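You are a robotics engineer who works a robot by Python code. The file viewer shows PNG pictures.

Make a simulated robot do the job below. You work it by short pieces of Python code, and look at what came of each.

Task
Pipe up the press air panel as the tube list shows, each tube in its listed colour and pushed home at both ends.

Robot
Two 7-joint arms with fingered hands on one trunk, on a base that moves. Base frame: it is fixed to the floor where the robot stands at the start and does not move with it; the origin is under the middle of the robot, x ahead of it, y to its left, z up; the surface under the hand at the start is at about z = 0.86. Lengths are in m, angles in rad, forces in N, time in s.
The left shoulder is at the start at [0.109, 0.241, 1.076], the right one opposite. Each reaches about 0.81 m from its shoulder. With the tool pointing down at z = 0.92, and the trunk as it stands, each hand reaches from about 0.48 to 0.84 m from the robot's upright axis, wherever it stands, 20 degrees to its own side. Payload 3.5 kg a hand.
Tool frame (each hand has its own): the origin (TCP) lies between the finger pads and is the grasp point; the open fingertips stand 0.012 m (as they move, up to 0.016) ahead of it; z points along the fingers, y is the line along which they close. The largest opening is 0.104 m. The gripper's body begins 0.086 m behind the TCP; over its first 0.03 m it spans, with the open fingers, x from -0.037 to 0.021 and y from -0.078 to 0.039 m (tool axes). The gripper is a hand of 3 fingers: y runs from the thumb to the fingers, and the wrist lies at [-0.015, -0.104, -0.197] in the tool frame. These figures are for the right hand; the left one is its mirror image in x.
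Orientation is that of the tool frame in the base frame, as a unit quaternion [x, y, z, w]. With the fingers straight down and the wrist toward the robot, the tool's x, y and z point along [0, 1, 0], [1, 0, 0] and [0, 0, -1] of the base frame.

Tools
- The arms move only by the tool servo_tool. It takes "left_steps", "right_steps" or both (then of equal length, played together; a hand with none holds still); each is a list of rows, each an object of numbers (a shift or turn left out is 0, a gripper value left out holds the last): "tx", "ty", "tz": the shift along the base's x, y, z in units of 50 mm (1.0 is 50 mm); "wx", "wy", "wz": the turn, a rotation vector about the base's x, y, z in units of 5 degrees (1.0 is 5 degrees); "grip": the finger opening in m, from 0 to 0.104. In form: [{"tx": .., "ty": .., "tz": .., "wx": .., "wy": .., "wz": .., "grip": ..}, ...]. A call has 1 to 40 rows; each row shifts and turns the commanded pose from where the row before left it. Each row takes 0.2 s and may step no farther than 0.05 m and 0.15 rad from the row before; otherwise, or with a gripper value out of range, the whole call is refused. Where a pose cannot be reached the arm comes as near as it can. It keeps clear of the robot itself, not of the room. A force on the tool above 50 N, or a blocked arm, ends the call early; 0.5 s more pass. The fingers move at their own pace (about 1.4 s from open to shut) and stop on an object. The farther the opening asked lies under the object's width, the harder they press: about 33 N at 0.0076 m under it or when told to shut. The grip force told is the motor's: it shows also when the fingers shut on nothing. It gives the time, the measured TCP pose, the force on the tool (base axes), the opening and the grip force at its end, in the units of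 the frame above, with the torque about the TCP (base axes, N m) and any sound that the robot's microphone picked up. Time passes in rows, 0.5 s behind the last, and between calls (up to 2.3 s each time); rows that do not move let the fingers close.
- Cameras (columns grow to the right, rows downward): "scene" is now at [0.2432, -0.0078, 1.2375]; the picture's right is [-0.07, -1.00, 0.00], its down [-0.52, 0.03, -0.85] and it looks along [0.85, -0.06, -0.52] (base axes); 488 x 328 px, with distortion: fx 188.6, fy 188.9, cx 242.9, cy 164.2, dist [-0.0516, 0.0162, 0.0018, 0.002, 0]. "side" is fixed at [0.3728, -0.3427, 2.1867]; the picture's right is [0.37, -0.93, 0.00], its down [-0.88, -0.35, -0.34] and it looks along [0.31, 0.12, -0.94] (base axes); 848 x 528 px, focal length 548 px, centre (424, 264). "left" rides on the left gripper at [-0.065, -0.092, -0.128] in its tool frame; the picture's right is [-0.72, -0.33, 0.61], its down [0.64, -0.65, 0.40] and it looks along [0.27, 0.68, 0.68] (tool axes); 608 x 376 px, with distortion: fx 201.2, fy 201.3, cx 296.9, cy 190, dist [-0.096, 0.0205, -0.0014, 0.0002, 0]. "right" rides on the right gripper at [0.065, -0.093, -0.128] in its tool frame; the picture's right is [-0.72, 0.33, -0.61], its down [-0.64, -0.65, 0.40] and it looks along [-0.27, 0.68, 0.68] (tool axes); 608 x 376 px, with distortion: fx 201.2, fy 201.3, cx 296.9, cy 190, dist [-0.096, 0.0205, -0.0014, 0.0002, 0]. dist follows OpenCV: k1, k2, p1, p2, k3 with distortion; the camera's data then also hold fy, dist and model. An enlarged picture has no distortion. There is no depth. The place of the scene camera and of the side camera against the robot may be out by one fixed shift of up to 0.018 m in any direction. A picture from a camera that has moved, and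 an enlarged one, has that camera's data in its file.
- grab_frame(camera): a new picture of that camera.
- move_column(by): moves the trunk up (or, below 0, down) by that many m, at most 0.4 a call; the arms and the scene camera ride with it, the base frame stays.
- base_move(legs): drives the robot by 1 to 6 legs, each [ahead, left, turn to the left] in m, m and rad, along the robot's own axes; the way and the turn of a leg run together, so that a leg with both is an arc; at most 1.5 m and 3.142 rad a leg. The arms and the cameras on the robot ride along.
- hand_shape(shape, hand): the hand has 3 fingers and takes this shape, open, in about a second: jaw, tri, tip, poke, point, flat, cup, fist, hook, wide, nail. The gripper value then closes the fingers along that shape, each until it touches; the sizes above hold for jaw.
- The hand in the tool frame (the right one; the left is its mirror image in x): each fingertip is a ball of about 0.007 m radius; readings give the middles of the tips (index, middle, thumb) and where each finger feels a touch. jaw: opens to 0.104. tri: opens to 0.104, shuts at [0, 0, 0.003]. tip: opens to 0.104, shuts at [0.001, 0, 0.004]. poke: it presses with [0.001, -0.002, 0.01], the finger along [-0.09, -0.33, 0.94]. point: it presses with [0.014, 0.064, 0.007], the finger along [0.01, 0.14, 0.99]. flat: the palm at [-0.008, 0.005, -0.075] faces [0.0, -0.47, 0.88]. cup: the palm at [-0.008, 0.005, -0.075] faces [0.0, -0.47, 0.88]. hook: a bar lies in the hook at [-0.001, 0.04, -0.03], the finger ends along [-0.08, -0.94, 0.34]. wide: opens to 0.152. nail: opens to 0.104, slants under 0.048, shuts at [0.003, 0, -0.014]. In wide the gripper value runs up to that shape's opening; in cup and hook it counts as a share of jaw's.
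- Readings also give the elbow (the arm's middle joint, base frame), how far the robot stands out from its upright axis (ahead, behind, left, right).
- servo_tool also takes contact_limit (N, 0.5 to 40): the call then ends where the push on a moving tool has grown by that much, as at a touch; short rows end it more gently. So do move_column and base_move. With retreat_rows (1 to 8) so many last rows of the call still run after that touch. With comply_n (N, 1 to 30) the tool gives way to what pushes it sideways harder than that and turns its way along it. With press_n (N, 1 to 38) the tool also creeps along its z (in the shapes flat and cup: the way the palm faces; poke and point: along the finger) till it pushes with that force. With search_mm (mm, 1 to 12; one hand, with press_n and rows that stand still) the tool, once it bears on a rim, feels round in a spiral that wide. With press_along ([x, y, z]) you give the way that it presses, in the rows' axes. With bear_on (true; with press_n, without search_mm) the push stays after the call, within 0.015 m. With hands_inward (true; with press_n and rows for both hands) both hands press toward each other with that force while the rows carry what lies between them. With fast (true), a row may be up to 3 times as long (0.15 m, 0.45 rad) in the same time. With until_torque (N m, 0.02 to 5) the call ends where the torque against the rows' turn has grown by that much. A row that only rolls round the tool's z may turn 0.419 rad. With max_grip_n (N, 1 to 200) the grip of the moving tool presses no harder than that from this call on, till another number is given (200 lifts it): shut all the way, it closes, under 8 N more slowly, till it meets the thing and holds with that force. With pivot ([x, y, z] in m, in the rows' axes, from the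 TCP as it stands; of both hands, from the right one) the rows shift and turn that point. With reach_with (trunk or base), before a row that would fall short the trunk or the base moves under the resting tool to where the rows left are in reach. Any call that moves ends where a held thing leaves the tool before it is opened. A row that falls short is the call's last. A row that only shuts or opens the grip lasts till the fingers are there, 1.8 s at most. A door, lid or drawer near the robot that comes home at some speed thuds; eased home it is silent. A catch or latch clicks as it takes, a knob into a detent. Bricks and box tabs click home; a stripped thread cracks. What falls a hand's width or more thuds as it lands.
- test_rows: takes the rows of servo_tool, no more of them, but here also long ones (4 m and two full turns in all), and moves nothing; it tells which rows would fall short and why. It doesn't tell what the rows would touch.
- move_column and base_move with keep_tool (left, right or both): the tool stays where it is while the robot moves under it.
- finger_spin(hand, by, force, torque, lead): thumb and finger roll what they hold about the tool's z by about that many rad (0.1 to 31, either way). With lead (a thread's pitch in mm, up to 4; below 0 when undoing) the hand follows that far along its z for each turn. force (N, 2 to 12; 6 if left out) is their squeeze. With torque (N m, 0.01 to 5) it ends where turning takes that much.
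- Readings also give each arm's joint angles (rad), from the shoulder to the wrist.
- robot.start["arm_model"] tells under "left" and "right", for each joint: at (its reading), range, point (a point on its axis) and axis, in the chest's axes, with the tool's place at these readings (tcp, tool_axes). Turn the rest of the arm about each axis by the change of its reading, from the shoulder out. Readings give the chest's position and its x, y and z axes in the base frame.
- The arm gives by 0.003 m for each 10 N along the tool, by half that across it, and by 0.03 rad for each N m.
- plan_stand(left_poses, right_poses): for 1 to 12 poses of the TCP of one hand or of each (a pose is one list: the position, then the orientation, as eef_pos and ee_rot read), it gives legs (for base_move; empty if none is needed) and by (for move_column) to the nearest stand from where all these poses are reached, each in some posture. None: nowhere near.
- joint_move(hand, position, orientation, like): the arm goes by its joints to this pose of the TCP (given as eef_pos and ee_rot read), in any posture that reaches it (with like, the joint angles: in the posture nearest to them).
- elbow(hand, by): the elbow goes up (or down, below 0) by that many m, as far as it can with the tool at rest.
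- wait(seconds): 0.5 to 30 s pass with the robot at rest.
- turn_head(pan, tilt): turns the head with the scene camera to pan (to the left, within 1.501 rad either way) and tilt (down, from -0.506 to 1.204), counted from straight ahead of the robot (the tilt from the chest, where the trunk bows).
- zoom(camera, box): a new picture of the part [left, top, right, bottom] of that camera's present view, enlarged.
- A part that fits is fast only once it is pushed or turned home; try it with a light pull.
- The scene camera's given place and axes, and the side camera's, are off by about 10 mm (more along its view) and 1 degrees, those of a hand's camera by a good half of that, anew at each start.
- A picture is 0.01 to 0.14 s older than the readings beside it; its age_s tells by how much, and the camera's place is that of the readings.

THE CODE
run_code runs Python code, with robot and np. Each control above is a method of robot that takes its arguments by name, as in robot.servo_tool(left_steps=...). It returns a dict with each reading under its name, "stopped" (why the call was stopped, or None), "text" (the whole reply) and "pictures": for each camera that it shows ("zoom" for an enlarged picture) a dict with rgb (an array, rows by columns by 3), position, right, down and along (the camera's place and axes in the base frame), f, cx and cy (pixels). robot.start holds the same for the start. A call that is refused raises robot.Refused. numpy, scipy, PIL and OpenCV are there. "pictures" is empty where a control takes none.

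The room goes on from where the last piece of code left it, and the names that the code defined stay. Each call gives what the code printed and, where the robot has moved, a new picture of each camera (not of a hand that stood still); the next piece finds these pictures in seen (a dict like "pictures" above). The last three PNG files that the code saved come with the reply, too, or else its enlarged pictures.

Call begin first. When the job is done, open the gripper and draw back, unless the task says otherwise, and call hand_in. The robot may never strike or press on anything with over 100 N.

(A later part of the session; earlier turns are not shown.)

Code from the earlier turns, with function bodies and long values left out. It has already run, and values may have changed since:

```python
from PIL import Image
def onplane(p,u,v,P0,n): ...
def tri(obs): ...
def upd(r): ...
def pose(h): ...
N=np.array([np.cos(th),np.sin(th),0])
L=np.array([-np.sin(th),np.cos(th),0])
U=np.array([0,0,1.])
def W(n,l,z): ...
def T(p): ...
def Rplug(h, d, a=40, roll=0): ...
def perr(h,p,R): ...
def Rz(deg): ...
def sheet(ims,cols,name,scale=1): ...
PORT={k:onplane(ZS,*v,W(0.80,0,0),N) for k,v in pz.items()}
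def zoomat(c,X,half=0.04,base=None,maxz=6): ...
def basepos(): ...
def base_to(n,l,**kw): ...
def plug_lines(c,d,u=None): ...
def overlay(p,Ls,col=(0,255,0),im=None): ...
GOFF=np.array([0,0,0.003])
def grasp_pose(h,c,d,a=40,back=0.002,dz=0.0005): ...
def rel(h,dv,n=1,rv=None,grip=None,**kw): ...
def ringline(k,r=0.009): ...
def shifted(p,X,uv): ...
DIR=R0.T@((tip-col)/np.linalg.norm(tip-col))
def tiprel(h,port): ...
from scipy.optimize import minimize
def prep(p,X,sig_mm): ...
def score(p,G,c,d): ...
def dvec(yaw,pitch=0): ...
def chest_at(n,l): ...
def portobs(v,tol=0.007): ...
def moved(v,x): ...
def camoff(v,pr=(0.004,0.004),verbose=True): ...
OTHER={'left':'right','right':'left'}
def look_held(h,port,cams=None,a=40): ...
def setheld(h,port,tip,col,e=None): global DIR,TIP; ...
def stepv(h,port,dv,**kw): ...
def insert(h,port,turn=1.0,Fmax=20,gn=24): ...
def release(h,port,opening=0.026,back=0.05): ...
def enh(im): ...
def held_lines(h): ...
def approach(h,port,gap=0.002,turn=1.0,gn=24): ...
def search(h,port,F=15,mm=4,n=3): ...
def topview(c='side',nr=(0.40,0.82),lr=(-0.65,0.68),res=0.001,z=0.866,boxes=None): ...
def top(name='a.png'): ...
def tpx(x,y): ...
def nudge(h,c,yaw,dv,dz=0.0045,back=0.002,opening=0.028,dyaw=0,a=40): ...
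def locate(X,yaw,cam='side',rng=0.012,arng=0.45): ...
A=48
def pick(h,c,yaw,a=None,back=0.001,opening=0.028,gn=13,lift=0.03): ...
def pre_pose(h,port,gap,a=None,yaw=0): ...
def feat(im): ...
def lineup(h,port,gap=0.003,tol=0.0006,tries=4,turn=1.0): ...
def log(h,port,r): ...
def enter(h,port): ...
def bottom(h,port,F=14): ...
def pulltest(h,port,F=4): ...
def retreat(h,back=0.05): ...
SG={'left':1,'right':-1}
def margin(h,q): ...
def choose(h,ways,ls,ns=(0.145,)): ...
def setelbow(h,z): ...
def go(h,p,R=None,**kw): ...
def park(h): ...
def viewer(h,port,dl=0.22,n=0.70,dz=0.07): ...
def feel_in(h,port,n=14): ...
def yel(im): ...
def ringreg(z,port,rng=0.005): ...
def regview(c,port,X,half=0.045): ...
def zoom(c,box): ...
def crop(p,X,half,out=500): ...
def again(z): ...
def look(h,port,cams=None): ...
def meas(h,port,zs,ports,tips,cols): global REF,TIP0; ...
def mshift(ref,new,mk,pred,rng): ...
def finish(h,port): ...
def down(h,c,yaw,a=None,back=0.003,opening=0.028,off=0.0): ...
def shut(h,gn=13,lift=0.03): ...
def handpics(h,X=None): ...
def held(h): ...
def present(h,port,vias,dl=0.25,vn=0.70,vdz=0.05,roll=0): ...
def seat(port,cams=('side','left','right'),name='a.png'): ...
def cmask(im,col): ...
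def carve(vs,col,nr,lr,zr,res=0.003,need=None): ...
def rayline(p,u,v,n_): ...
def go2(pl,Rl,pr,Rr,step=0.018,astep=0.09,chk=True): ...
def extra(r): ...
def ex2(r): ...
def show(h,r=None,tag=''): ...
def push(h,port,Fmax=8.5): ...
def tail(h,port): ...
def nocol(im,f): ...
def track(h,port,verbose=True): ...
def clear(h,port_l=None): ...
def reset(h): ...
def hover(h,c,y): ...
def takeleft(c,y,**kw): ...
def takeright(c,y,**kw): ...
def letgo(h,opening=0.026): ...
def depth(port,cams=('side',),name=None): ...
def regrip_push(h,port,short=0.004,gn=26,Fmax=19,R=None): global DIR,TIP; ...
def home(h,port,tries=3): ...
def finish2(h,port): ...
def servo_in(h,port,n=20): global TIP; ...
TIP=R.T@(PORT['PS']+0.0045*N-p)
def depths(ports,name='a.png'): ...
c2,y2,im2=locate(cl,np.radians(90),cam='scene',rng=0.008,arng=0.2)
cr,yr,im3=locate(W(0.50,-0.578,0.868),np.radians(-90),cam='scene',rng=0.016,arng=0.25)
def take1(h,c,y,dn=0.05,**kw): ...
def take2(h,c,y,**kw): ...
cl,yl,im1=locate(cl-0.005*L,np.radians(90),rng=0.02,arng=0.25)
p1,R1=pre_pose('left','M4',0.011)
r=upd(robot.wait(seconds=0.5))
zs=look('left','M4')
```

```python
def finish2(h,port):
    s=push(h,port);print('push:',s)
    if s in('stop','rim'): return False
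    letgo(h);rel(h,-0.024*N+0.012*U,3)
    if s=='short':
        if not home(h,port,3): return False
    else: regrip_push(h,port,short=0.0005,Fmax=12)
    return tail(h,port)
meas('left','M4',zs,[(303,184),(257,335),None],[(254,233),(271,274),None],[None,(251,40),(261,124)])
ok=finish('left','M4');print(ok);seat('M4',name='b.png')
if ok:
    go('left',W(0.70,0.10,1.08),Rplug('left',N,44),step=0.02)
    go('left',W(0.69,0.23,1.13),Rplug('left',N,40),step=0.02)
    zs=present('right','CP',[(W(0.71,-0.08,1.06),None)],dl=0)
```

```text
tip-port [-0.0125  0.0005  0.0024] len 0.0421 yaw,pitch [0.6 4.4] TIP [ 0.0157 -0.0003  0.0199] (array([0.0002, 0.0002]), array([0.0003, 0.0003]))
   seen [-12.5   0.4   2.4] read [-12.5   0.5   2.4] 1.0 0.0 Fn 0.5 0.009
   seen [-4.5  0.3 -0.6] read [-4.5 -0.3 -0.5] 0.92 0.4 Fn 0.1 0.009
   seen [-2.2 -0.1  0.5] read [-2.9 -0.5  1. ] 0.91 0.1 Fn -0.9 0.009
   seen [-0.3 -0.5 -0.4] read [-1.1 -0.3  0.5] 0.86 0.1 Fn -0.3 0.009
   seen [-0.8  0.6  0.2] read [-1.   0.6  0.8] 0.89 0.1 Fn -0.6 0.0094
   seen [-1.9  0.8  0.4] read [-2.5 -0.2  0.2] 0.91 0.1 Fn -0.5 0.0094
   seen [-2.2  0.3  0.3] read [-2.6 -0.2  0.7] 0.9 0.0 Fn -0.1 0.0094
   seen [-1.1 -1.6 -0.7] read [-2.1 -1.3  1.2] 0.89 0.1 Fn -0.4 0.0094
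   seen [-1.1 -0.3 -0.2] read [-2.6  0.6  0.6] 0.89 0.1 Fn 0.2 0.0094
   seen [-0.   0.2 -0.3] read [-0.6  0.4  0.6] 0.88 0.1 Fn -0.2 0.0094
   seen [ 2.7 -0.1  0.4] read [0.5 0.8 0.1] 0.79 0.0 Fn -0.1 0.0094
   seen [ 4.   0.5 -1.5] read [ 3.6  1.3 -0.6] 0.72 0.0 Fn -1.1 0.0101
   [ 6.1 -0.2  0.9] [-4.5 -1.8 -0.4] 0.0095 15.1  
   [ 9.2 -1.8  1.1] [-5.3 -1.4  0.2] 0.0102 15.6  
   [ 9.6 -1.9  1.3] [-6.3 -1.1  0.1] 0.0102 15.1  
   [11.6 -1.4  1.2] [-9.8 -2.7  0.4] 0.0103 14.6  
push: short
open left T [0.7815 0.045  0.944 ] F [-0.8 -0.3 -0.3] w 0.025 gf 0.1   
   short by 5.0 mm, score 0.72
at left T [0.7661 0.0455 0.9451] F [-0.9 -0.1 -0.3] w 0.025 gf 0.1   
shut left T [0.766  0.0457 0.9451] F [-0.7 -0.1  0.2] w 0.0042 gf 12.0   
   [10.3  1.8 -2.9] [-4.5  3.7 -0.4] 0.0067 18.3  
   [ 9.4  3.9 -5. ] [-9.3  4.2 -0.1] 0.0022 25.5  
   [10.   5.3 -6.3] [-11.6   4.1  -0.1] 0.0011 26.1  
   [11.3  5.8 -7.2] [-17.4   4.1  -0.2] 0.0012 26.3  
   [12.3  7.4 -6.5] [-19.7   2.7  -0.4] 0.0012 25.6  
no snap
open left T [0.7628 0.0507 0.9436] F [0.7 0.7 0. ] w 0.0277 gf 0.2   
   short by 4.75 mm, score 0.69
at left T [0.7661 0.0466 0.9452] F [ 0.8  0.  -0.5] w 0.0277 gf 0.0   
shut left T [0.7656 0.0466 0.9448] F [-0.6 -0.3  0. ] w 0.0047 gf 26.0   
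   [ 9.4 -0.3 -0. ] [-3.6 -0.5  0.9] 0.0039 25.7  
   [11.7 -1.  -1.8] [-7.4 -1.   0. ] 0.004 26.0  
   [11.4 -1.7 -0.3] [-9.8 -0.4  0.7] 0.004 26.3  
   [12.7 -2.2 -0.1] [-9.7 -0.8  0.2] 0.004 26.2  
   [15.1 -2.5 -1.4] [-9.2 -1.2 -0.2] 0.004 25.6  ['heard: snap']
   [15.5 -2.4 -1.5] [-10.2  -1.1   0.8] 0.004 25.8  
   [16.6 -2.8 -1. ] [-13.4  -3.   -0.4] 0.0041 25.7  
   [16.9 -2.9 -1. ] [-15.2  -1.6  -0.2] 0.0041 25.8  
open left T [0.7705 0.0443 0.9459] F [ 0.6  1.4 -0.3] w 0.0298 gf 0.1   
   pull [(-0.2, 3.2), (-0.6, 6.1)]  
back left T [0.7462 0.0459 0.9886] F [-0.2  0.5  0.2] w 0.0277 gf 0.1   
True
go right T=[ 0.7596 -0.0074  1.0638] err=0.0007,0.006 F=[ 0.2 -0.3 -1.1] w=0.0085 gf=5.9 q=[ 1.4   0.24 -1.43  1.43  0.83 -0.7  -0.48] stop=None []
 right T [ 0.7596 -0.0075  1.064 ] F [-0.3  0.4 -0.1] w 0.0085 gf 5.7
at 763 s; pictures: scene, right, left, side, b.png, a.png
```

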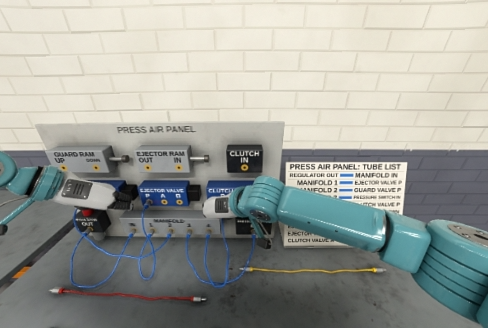

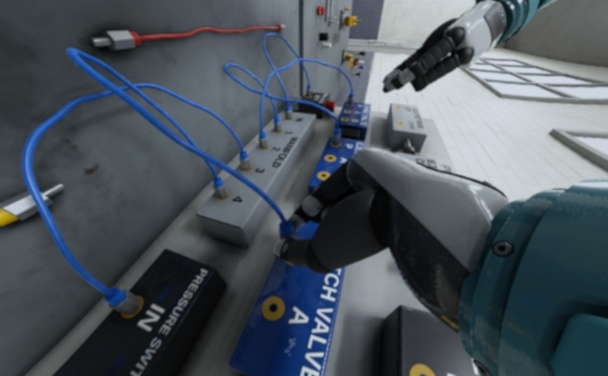

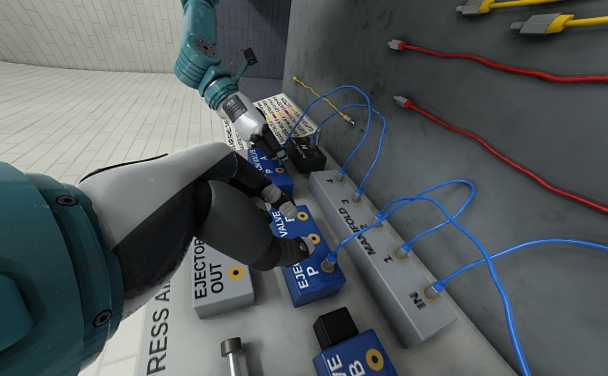

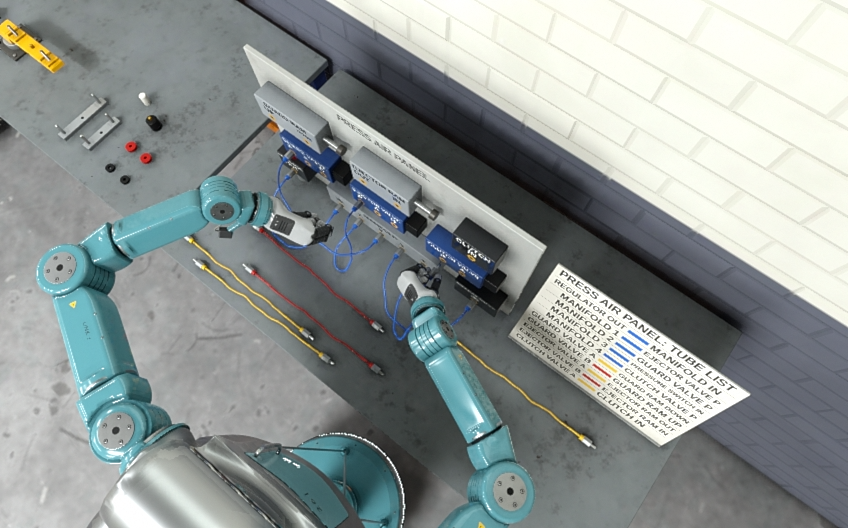

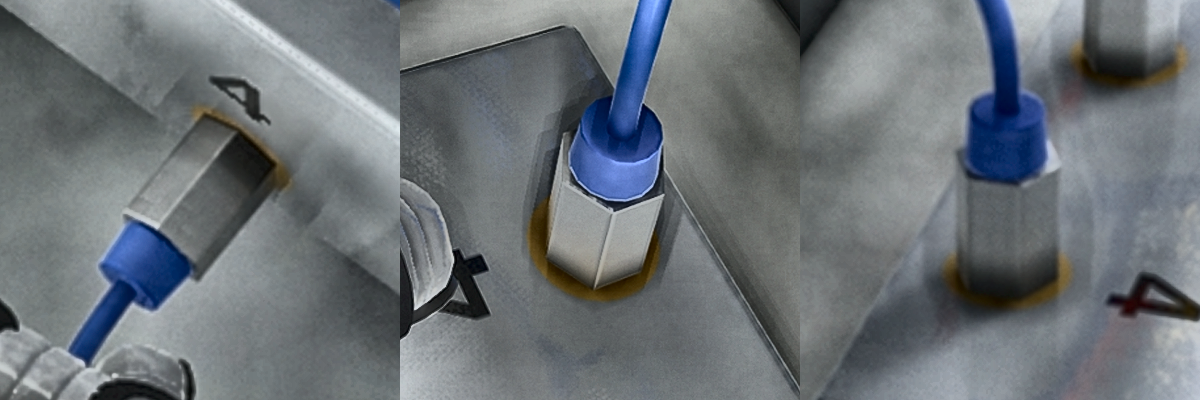

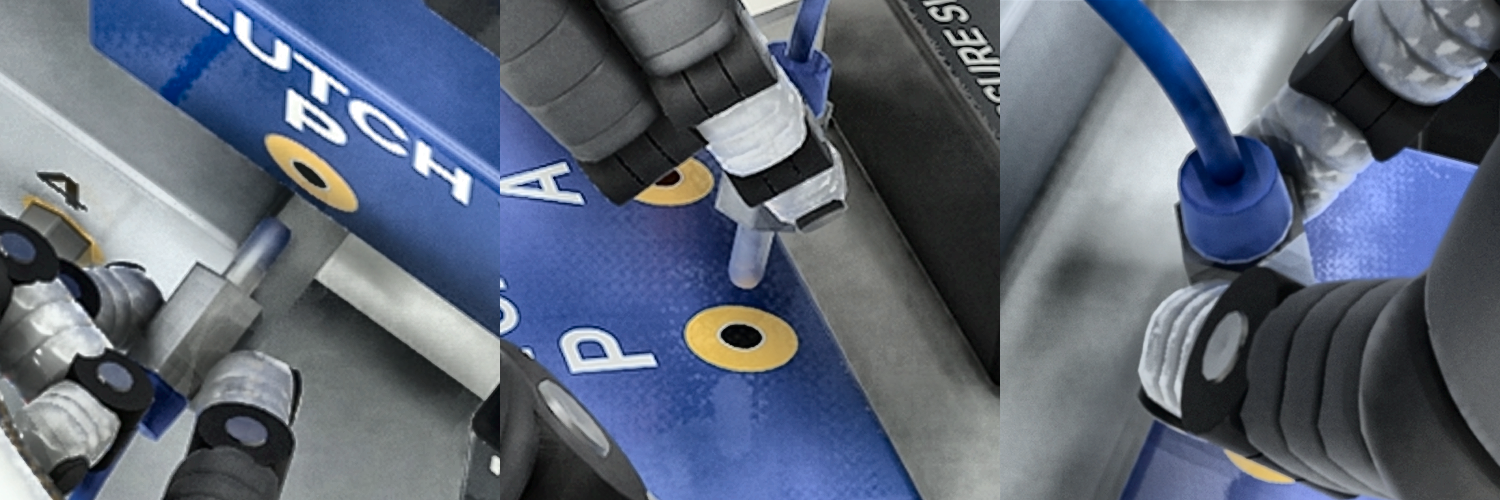

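```python
meas('right','CP',zs,[(311,174),(241,336),None],[(278,225),(245,281),None],[None,(302,56),(232,169)])
ok=finish('right','CP');print(ok);zs=seat('CP',name='b.png')
if ok: clear('right');clear('left');top()
```

```text
tip-port [-0.0106 -0.0011  0.    ] len 0.0414 yaw,pitch [-0.  5.] TIP [-0.0177 -0.0011  0.0234] (array([0.0001, 0.0001]), array([0.0016, 0.0016]))
   seen [-10.6  -1.2   0. ] read [-10.6  -1.1   0. ] 1.0 0.0 Fn -0.3 0.0085
   seen [-2.4 -0.2 -0.2] read [-2.8 -0.4 -0.4] 0.84 0.2 Fn 0.6 0.0085
   seen [ 0.1 -0.5 -0.3] read [ 1.1 -0.8 -1.6] 0.78 0.3 Fn 0.7 0.0084
   seen [3.1 0.8 0.8] read [ 1.7  0.4 -0.1] 0.62 0.5 Fn 0.0 0.0109
   seen [4.2 1.  0.6] read [ 3.9  0.3 -0.5] 0.57 0.4 Fn -1.4 0.0113
   [ 5.2 -1.4 -0.3] [-4.3  0.4 -0.9] 0.0084 15.0  
   [ 7.2 -1.9  1.7] [-8.2 -2.4  0.8] 0.009 14.8  
   [10.4 -2.2  1. ] [-7.4 -2.4  2. ] 0.0091 15.0  
   [10.7 -1.   1.9] [-11.1  -2.6   2.8] 0.009 14.4  
push: short
open right T [ 0.7802 -0.007   1.0637] F [ 0.1  0.  -0.8] w 0.0259 gf 0.1   
   short by 7.5 mm, score 0.63
at right T [ 0.7649 -0.0065  1.0645] F [-0.   0.1  0. ] w 0.0264 gf 0.0   
shut right T [ 0.7649 -0.0069  1.0646] F [ 1.1 -0.8 -0.3] w 0.0076 gf 14.9   
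   [6.1 0.9 2. ] [-5.1 -1.1  6. ] 0.0053 4.4  
   [6.4 0.9 3.9] [-5.9 -0.3  3.8] 0.0052 5.5  
   [8.4 1.7 5.1] [-9.1 -1.2  5.3] 0.0056 4.9  
   [8.2 1.1 7.4] [-11.5  -2.3   4.2] 0.0057 5.0  
   [9.5 1.6 7.4] [-12.8  -1.4   4. ] 0.0055 5.1  
   [14.1 -1.3  9.8] [-1.4  0.2  3.5] 0.0055 6.9  
   [18.7  0.2 10.3] [-1.6  0.8  6.3] 0.0041 4.6  
   [19.6  0.7 10.3] [-2.7 -0.   3.8] 0.002 4.3  
   [22.4 -0.2 10.6] [-1.9 -0.   2.9] 0.0025 7.3  
no snap
open right T [ 0.7821 -0.0079  1.0729] F [-0.4 -0.3  0. ] w 0.0274 gf 0.1   
   short by 7.25 mm, score 0.65
at right T [ 0.7647 -0.0064  1.0643] F [-0.2  0.1 -0.9] w 0.0274 gf 0.0   
shut right T [ 0.7629 -0.0048  1.0679] F [-1.7  1.6  4.7] w 0.0038 gf 0.1   
   [ 8.4 -1.1  0.7] [-3.2 -1.   3.4] 0.0011 4.8  
   [ 9.5 -1.9  2.5] [-6.7 -1.6  5.3] 0.0 4.7  
   [ 9.9 -0.5  3.1] [-9.8 -1.3  4.6] 0.0 4.8  
   [10.4 -0.7  4.9] [-12.8  -1.3   4.6] 0.0 4.6  
   [11.2 -0.2  4.3] [-13.4  -1.2   3.4] 0.0 5.6  
   [18.8  0.1  7. ] [-2.9  0.4  4.8] 0.0 5.2  
   [19.9 -1.3  6.5] [-1.8  1.7  3. ] 0.0 5.1  
   [23.  -2.   9.1] [-1.4  1.7  2.2] 0.0 7.1  
no snap
open right T [ 0.7808 -0.0075  1.0744] F [-0.1  0.4  0. ] w 0.0253 gf 0.0   
   short by 7.5 mm, score 0.59
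at right T [ 0.7637 -0.0074  1.0637] F [ 0.4 -0.2  0.3] w 0.0253 gf 0.1   
shut right T [ 0.7629 -0.0042  1.0686] F [-1.9  1.4  5.8] w 0.0052 gf 5.5   
   [ 6.9 -2.2 -0.6] [-5.3  0.2  5.4] 0.0037 4.8  
   [ 8.4 -2.3 -0.5] [-5.7 -0.1  4.1] 0.0037 5.3  
   [ 9.4 -1.4  2.1] [-7.3 -1.   4.8] 0.0037 5.0  
   [10.3 -1.9  1.2] [-10.1  -1.    4. ] 0.0037 5.3  
   [15.9 -2.6  4.4] [-2.2 -0.4  3.9] 0.0038 6.4  
   [18.  -1.1  4.7] [-2.4  0.5  3.9] 0.0033 7.1  
   [19.1 -1.6  4.9] [-1.8  0.8  3.6] 0.0025 6.1  
   [24.  -3.1  6.4] [-2.4  1.4  2.2] 0.0025 6.2  
no snap
open right T [ 0.7775 -0.0061  1.0745] F [ 0.1 -0.3 -0.1] w 0.0274 gf 0.2   
False
at 807 s; pictures: scene, right, side, b.png
```

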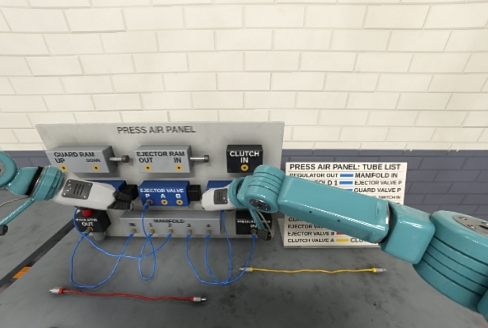

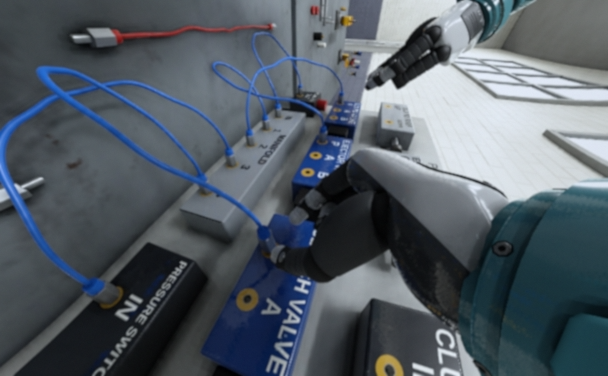

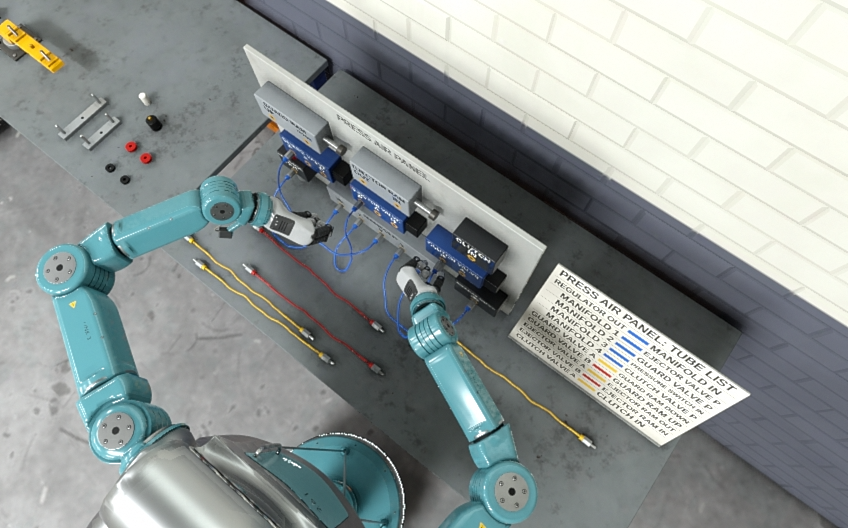

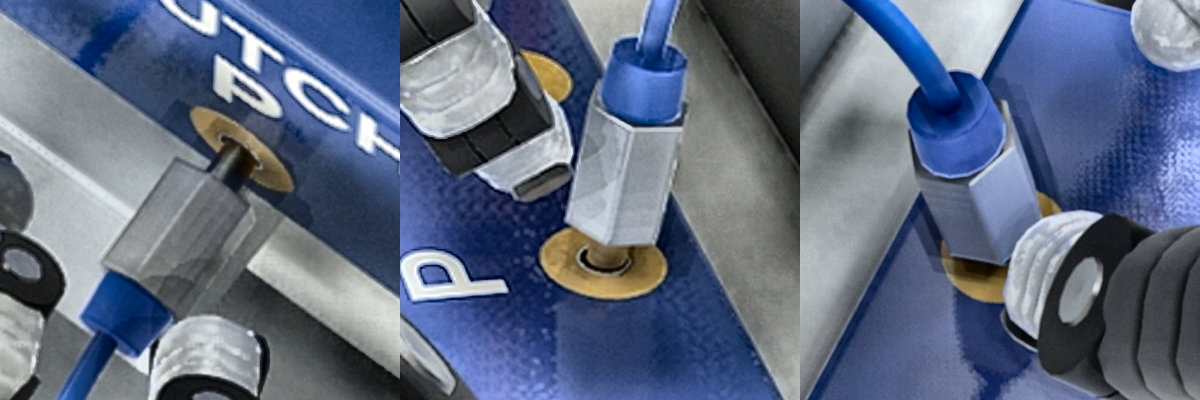

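```python
s1=shifted(zs[0],PORT['CP'],(241,149));s2=shifted(zs[1],PORT['CP'],(204,261))
col,e=tri([(s1,113,338),(s2,249,52)]);print(T(col-PORT['CP']),e)
print('own',T(onplane(zs[2],149,106,col,N)-PORT['CP']))
def regrip_push(h,port,short=0.004,gn=26,Fmax=19,R=None,off=(0,0)):
    global TIP,DIR
    R=pose(h)[1] if R is None else R;o=off[0]*L+off[1]*U;g=PORT[port]-(0.024+short)*N+o;p=g-R@np.array([0,0,0.004])
    go(h,p-0.006*N,R,step=0.008,grip=0.027);e1=p-0.006*N-pose(h)[0];rel(h,0.002*N,1);e2=p-0.004*N-pose(h)[0]
    r=rel(h,0.004*N+(e1+e2)/2,2)
    r=rel(h,[0,0,0],1,grip=0.0,max_grip_n=gn);show(h,r,'shut')
    if np.linalg.norm(o)>0.0008: r=rel(h,-o,2);show(h,r,'level')
    p0,R0=pose(h);TIP=R0.T@(PORT[port]+(0.014-short)*N-p0);DIR=R0.T@N;snap='snap' in r['text'];Fn=T(r[h+'_ft_force'])
    for i in range(14):
        if snap: break
        if abs(Fn[2])>3 and r[h+'_grip_force']<9: print('   riding over');break
        lat=np.sign(Fn[1:])*np.clip(abs(Fn[1:])-0.6,0,3)*0.0004
        r=rel(h,0.002*N+lat[0]*L+lat[1]*U,1);Fn=log(h,port,r);t=tiprel(h,port)
        if 'snap' in r['text']: snap=True
        if r['stopped'] or Fn[0]<-Fmax or t[0]>0.022 or abs(Fn[2])>8 or abs(t[2])>0.005: break
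    return snap
tc=T(col-PORT['CP'])
ok=regrip_push('right','CP',short=0.0073,R=Rplug('right',N,A),off=(tc[1]*0.85,tc[2]*0.85-0.0005));print(ok)
if ok: tail('right','CP')
zs=seat('CP',name='b.png')
```

```text
[-0.0346 -0.0022 -0.004 ] [0. 0.]
own [-0.0346 -0.0025 -0.0033]
shut right T [ 0.7656 -0.0088  1.0616] F [ 0.3 -0.2  0.1] w 0.005 gf 11.5   
level right T [ 0.7655 -0.0089  1.0632] F [ 0.1 -0.5  0.4] w 0.0053 gf 11.2   
   [8.  1.7 0.8] [-1.6 -1.7 -0.4] 0.0052 19.6  
   [6.8 2.9 1. ] [-6.2  0.9 -1.4] 0.0038 26.2  
   [ 8.6  3.1 -0.3] [-7.   1.2 -0.8] 0.0037 25.6  
   [9.9 3.8 0.6] [-9.7  0.8 -0.3] 0.0037 26.2  
   [10.3  4.5 -0.3] [-11.9   1.2  -1. ] 0.0037 25.8  
   [11.9  3.6  0.8] [-14.4   0.1  -1.5] 0.0038 25.6  
   [11.4  5.4 -1.4] [-17.   -0.3   0.4] 0.0038 25.4  
   [10.9  4.1  0. ] [-19.2  -2.2  -0.8] 0.0038 26.4  
False
at 816 s; pictures: scene, right, side, b.png
```

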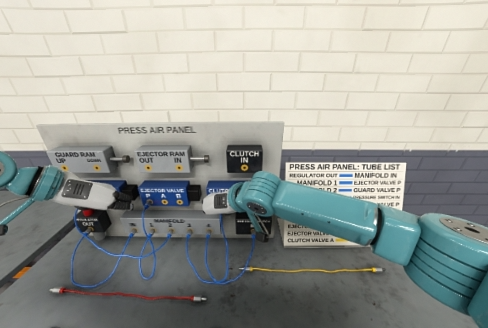

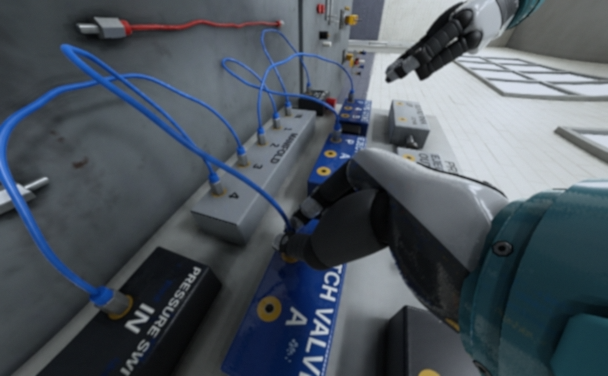

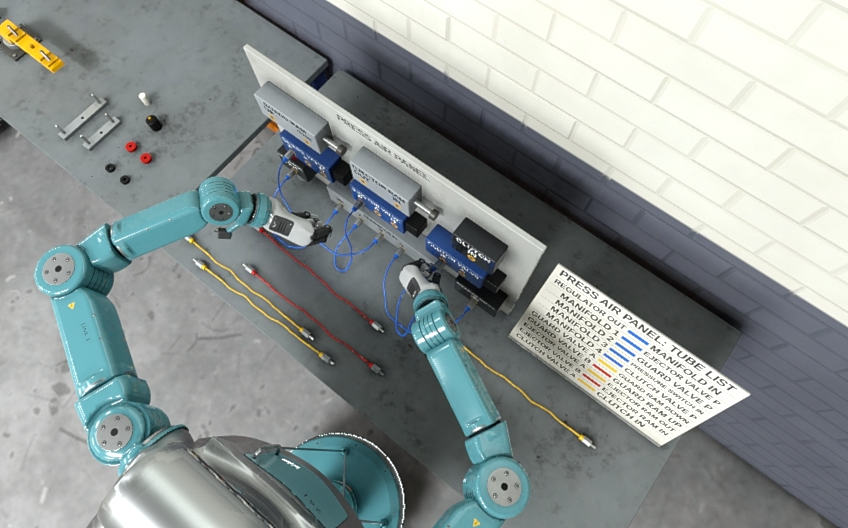

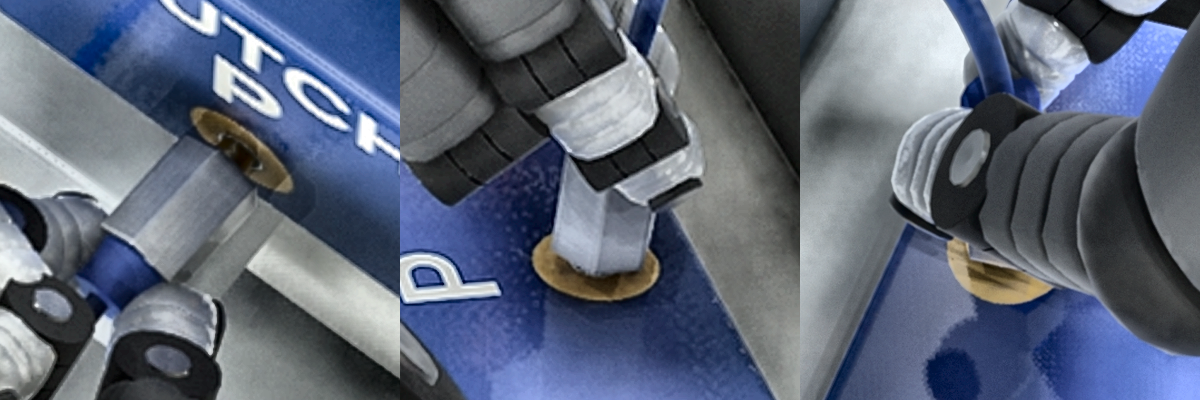

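```python
r=rel('right',-0.003*N,1);log('right','CP',r);ok=False
for i in range(5):
    r=rel('right',0.0012*U-0.0003*L,1);Fn=log('right','CP',r)
    if 'snap' in r['text']: ok=True;break
    if Fn[2]<-5: break
print(ok);zs=seat('CP',name='b.png')
```

```text
[14.1  4.8 -5. ] [-12.5   0.8  -9. ] 0.0035 0.1  
   [14.4  4.6 -5.4] [-11.6   1.3  -9.7] 0.0026 2.9  
False
at 818 s; pictures: scene, right, side, b.png
```

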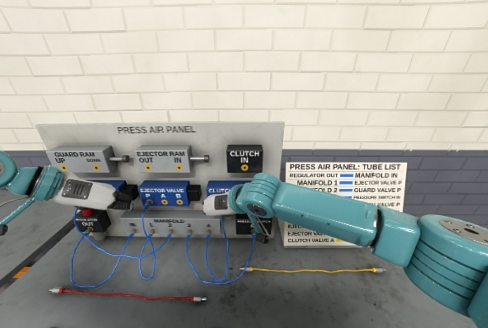

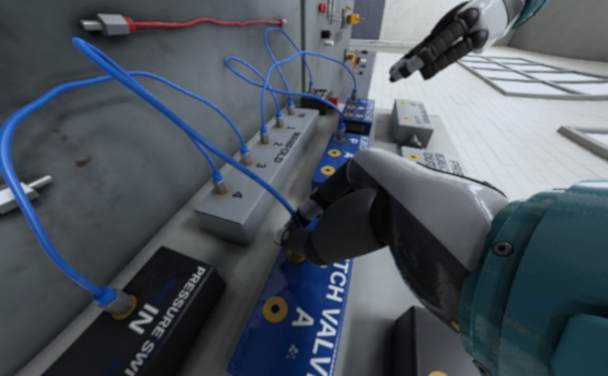

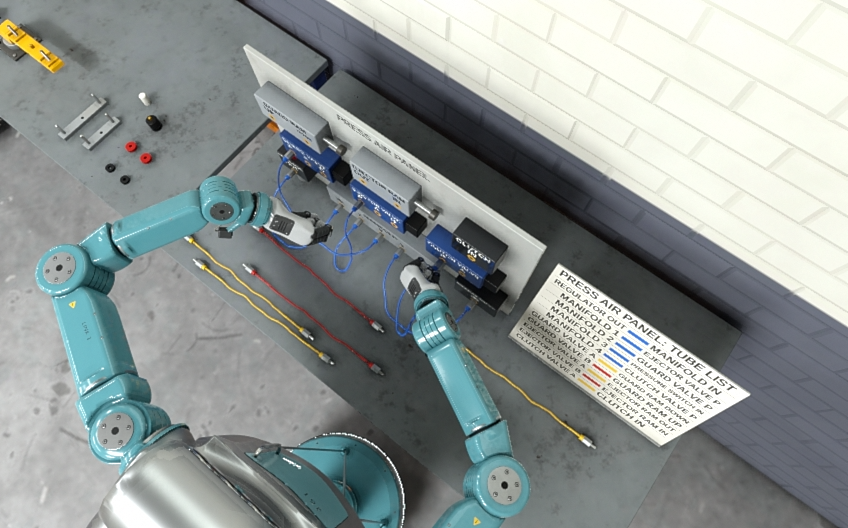

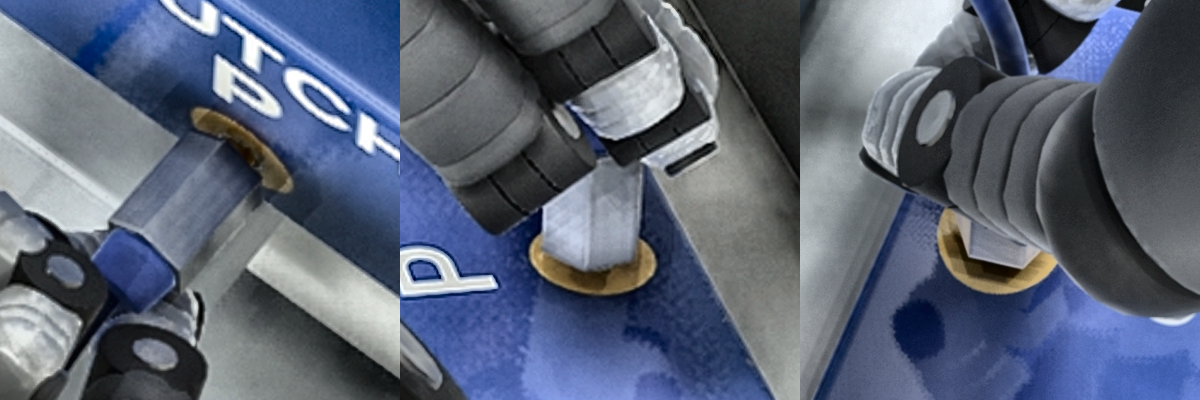

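```python
def plugpose(h,port,name=None):
    X=PORT[port]-0.016*N;zs=[ringreg(crop(zoomat(c,X,0.03),X,0.03,400),port,0.0015 if c=='side' else 0.003) for c in('side',OTHER[h],h)]
    def par(x): d=dvec(x[1]*0.03,x[2]*0.03);return PORT[port]+0.002*N-(0.012+x[0]*1e-3)*d,d
    best=None
    for sg,starts in((1.0,[(s,0,p) for s in(1,4,7) for p in(0,3)]),(0.45,None)):
        G=[prep(z,X,sg) for z in zs];f=lambda x: -sum(score(z,g,*par(x)) for z,g in zip(zs,G))/3+0.001*(x[1]**2+x[2]**2)
        res=sorted((minimize(f,np.array(s,float),method='Nelder-Mead',options=dict(initial_simplex=np.array(s,float)+np.vstack([np.zeros(3),np.eye(3)*sg]),xatol=.05,fatol=1e-4)) for s in(starts or [r.x for r in res[:3]])),key=lambda r:r.fun)
    x=res[0].x;c,d=par(x);off=T(c-0.014*d-PORT[port])[1:]
    print('   short %.1f yaw %.1f pitch %.1f'%(x[0],np.degrees(x[1]*.03),np.degrees(x[2]*.03)),'collar off',(off*1e3).round(1),[round(score(z,g,c,d),2) for z,g in zip(zs,G)])
    if name: sheet([overlay(z,plug_lines(c,d)+[ringline(port,0.0097)],im=enh(z['rgb'])) for z in zs],3,name)
    return x[0]*1e-3,off
r=rel('right',-0.004*N,1,grip=0.028);r=rel('right',[0,0,0],1,grip=0.028);show('right',r)
r=rel('right',-0.012*N,2);go('right',PORT['CP']-0.055*N+0.022*U,Rplug('right',N,A),step=0.01)
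s,off=plugpose('right','CP','a.png')
```

```text
right T [ 0.7757 -0.0079  1.0639] F [-0.3  0.2  0.7] w 0.0293 gf 0.1   
   short 3.6 yaw -0.1 pitch -2.5 collar off [0.1 1.3] [np.float64(0.55), np.float64(0.61), np.float64(0.56)]
at 821 s; pictures: scene, right, side, a.png
```

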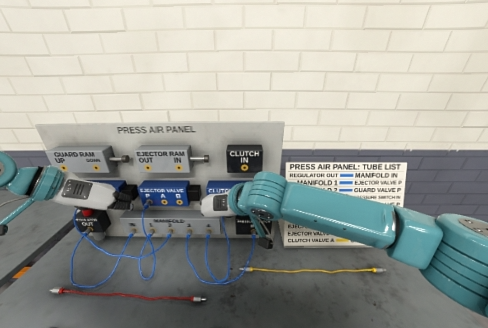

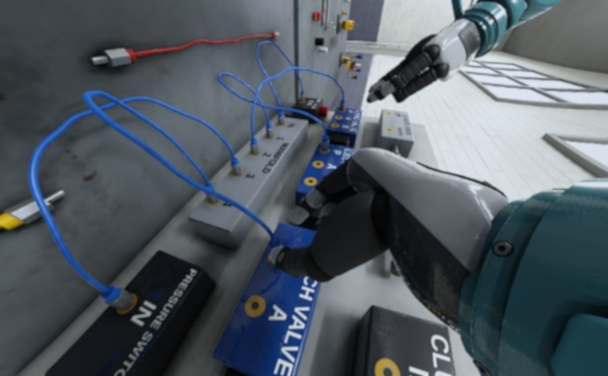

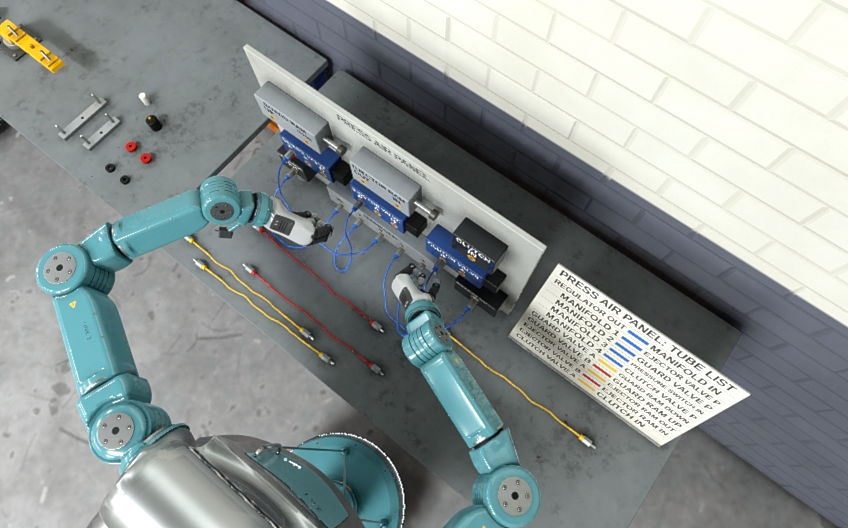

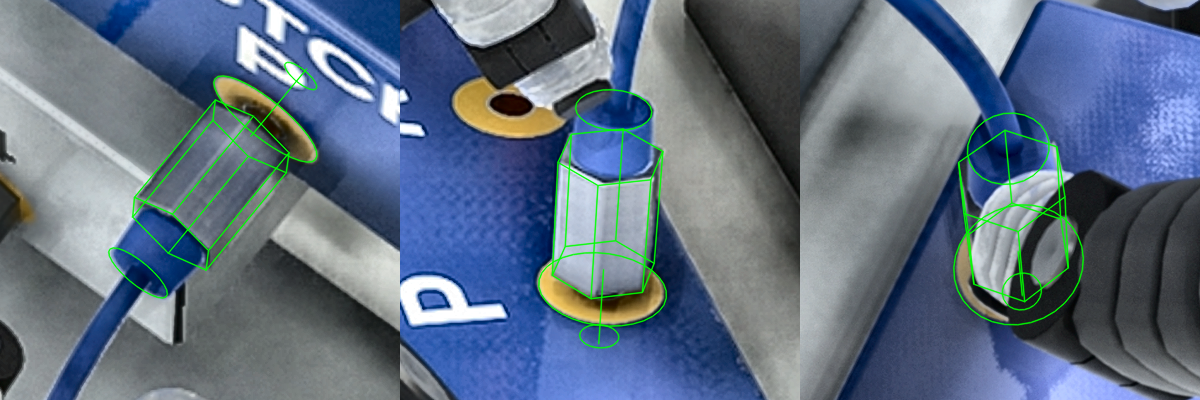

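```python
def home(h,port,tries=3,first=None):
    for k in range(tries):
        if k==0 and first is not None: s,off=first
        else:
            go(h,PORT[port]-0.050*N+0.034*U,Rplug(h,N,A),step=0.01);s,off=plugpose(h,port)
        if s<0.0008:
            regrip_push(h,port,short=0.0005,Fmax=12,R=Rplug(h,N,A));return True
        if regrip_push(h,port,short=s,R=Rplug(h,N,A),off=np.clip(off,-0.004,0.004)): return True
        print('no snap');letgo(h);rel(h,-0.012*N+0.004*U,2)
    return False
def finish2(h,port):
    s=push(h,port);print('push:',s)
    if s in('stop','rim'): return False
    letgo(h);rel(h,-0.012*N+0.004*U,2)
    if not home(h,port,3): return False
    return tail(h,port)
ok=home('right','CP',2,(s,off));print(ok)
if ok: tail('right','CP')
zs=seat('CP',name='b.png')
```

```text
shut right T [ 0.7699 -0.0078  1.0651] F [0.2 0.6 0. ] w 0.0102 gf 11.4   
level right T [ 0.7697 -0.0077  1.0653] F [-1.2  0.8  0.4] w 0.0095 gf 11.2   
   [10.1  0.2 -1.3] [-2.4  0.4  0.3] 0.0096 21.0  
   [11.1  0.4 -2.5] [-5.9 -0.6  0.6] 0.009 25.8  
   [10.5  3.  -0. ] [-7.6 -0.4  0.3] 0.0086 26.0  
   [12.   2.1 -1.6] [-10.7  -1.2   0.6] 0.0087 25.7  
   [15.   2.4 -1.7] [-10.6  -1.2  -0.3] 0.009 26.5  ['heard: snap']
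True
   [14.1  1.3 -0.2] [-13.4  -0.4   1. ] 0.009 25.4  
   [14.5  1.8 -0.6] [-15.   -2.4   0.4] 0.01 26.1  
open right T [ 0.775  -0.0073  1.0648] F [ 0.6 -1.   0.3] w 0.0242 gf 0.2   
   pull [(-0.6, 3.1), (-1.1, 5.1)]  
back right T [ 0.7473 -0.007   1.1062] F [ 0.7 -0.5 -0.2] w 0.0251 gf 0.0
at 839 s; pictures: scene, right, side, b.png
```

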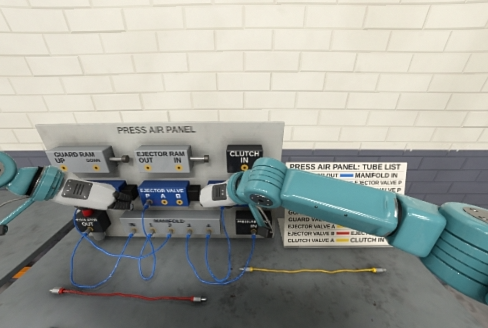

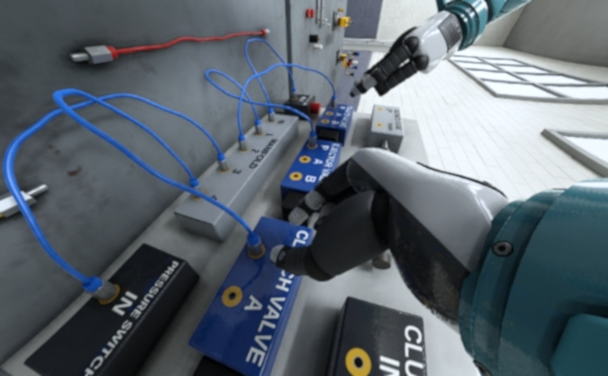

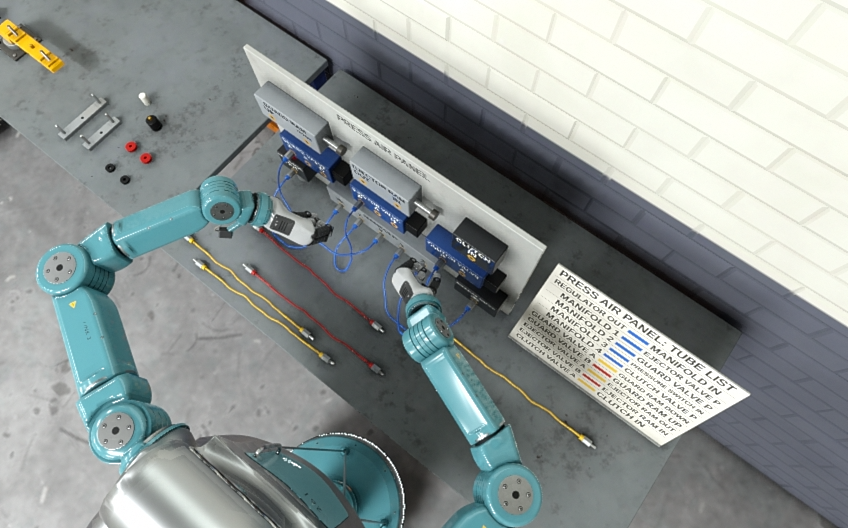

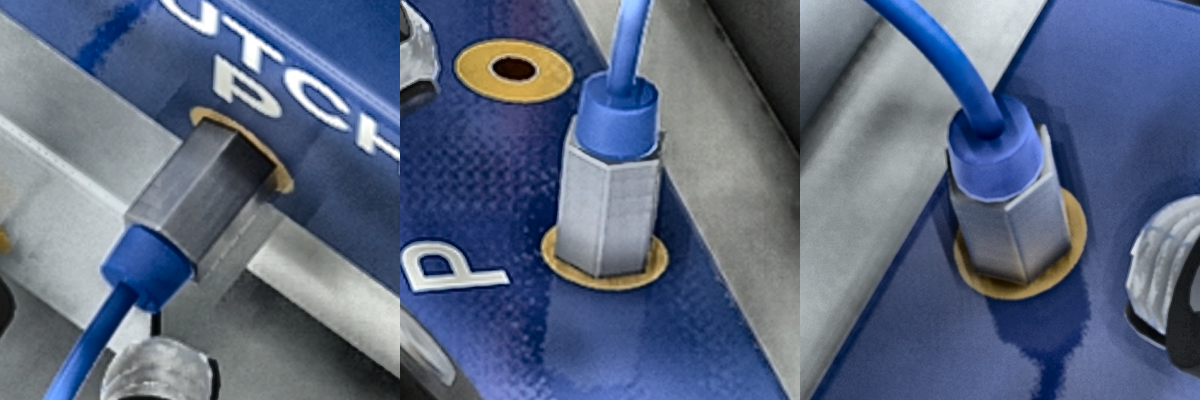

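```python
def pre_pose(h,port,gap,a=None,yaw=0):
    a=a or A;R=Rz(yaw)@Rplug(h,N-0.06*U,a);c=PORT[port]-N*(0.024+gap)
    return c-0.001*N+0.001*U-R@GOFF,R
clear('right');clear('left')
base_to(0.02,0.0);base_to(0.0,0.31)
cr,yr,im2=locate(tpx(578,332),np.radians(-88),rng=0.008,arng=0.2)
cl,yl,im1=locate(tpx(158,346),np.radians(90),rng=0.008,arng=0.2)
take1('right',cr,yr,dn=0.04)
cl,yl,im1=locate(cl-0.006*L,np.radians(90),rng=0.018,arng=0.25)
sheet([im2,im1],2,'b.png',0.6);top()
```

```text
base (array([ 0.0215, -0.0016]), -0.0040000000000000036) None []
base (array([-0.0023,  0.307 ]), 0.0020000000000000018) None []
plug [0.4885 0.1032 0.868 ] -87.5 1.04
plug [0.474 0.517 0.868] 92.1 0.96
down right T [0.489  0.1097 0.8693] F [ 0.8 -1.  -0.4] w 0.0264 gf 0.0  [] 
   aim [0.4883 0.1084 0.8708]
shut right T [0.4889 0.1098 0.8694] F [ 0.1  0.3 -0.1] w 0.0114 gf 5.8   
lift right T [0.4878 0.1097 0.9005] F [-0.4 -0.2  0.3] w 0.0114 gf 6.3  [' [[0.0007, 0.0059, 0.0041], -, [0.0006, -0.0103, 0.0029]]'] 
plug [0.4701 0.5041 0.868 ] 92.5 0.83
at 867 s; pictures: scene, right, left, side, b.png, a.png
```

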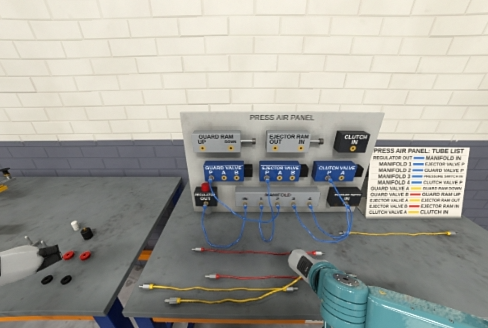

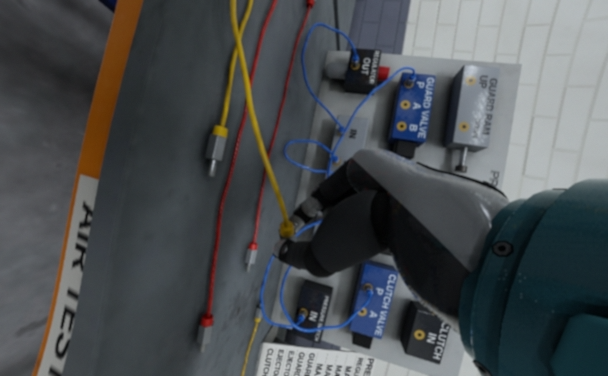

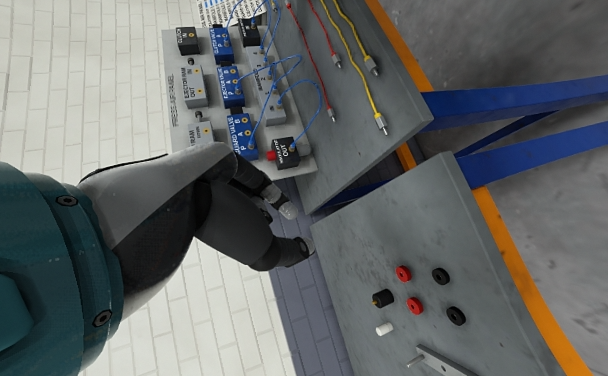

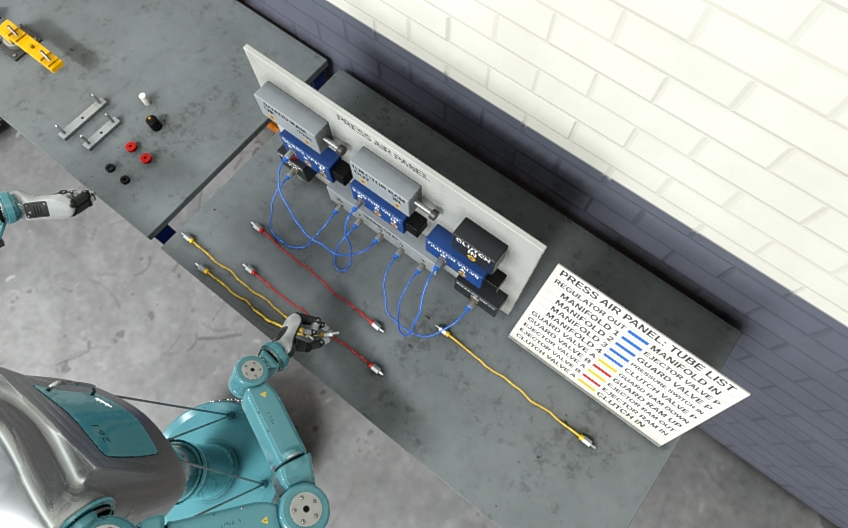

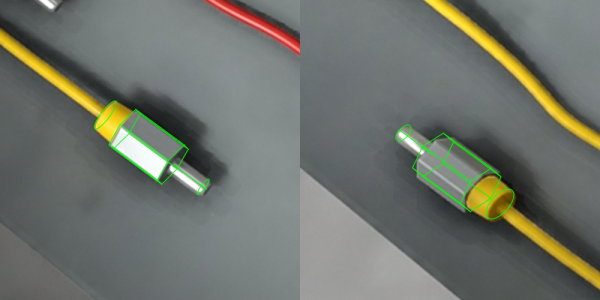

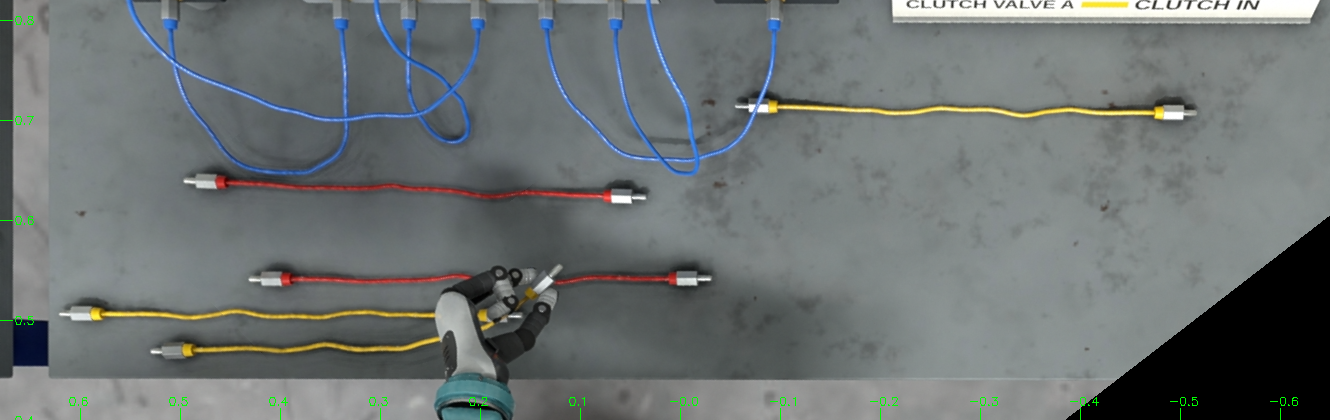

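```python
def down(h,c,yaw,a=None,back=0.003,opening=0.028,off=0.0):
    a=a or A;d=dvec(yaw);pg,Rg=grasp_pose(h,c,d,a,back);pg[2]=0.8708+(T(c)[2]-0.868);pg=pg+off*Rg[:,1]
    if np.linalg.norm(pose(h)[0]-pg)>0.07 or perr(h,pg,Rg)[1]>0.3: go(h,pg+0.05*U,Rg,grip=opening)
    go(h,pg+0.02*U,Rg,step=0.015,grip=opening);e1=pg+0.02*U-pose(h)[0];r=rel(h,-0.004*U,1);e2=pg+0.016*U-pose(h)[0]
    r=rel(h,(e1+e2)/2,1);r=rel(h,-0.0145*U,4,contact_limit=3)
    for i in range(7):
        tl=[l for l in r['text'].split('\n') if l.startswith(h+'_touch')]
        z=pose(h)[0][2]
        if (tl and z<pg[2]+0.002) or r[h+'_ft_force'][2]>2.0 or z<pg[2]-0.003: break
        r=rel(h,-0.0008*U,1)
    show(h,r,'down');print('   aim',T(pg));return pose(h)[0][2]<pg[2]+0.0022
take2('left',cl,yl)
base_to(0.03,0.50);held('left');held('right')
base_to(0.145,0.50);held('left');held('right')
p1,R1=pre_pose('right','GA',0.011)
go2(W(0.69,0.64,1.15),Rplug('left',N,A),W(0.71,0.38,1.08),R1)
go2(W(0.70,0.63,1.15),Rplug('left',N,A),p1-0.022*N,R1)
go('right',p1,R1,step=0.008,quiet=False)
r=upd(robot.wait(seconds=0.5));show('right',r)
zs=look('right','GA')
```

```text
down left T [0.4717 0.5008 0.8696] F [-0.1 -0.   0.9] w 0.0295 gf 0.1  [' [[-0.0029, 0.0214, 0.0127], -, [-0.0024, -0.0251, 0.0111]]'] 
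   aim [0.4704 0.4989 0.8708]
shut left T [0.4731 0.5011 0.8713] F [1.  0.6 3.9] w 0.0094 gf 13.6   
lift left T [0.4707 0.5012 0.899 ] F [-0.1 -0.   0.4] w 0.008 gf 6.1  [' [[-0.0001, 0.0053, 0.0036], -, [0.0001, -0.0096, 0.0034]]'] 
go2 [0.499 0.481 0.986] [0.53  0.142 0.984] F [-0.5 -1.1 -0.4] [ 0.5 -0.4 -0.2] w 0.008 0.0113  
go2 [0.526 0.46  1.068] [0.527 0.166 1.071] F [ 0.4  0.1 -0.5] [-0.3  0.2 -0.5] w 0.0118 0.0113  
base (array([0.0312, 0.4983]), -0.0020000000000000018) None []
base (array([0.1408, 0.5015]), -0.006000000000000005) None []
go2 [0.692 0.64  1.15 ] [0.71  0.381 1.079] F [ 0.2 -0.1 -0.4] [ 0.6 -0.2 -0.3] w 0.0119 0.0113  
go2 [0.698 0.631 1.148] [0.738 0.387 1.064] F [ 0.1 -0.9  0.5] [ 0.1 -0.3  0.3] w 0.0119 0.0113  
go right T=[0.7617 0.384  1.0649] err=0.0020,0.009 F=[-0.3  0.  -0.1] w=0.0113 gf=6.1 q=[ 1.45  0.7  -1.45  1.59  1.33 -0.61 -0.92] stop=None []
 right T [0.7624 0.3851 1.0649] F [ 0.   0.2 -0.4] w 0.0113 gf 6.0
at 890 s; pictures: scene, right, left, side, a.png
```

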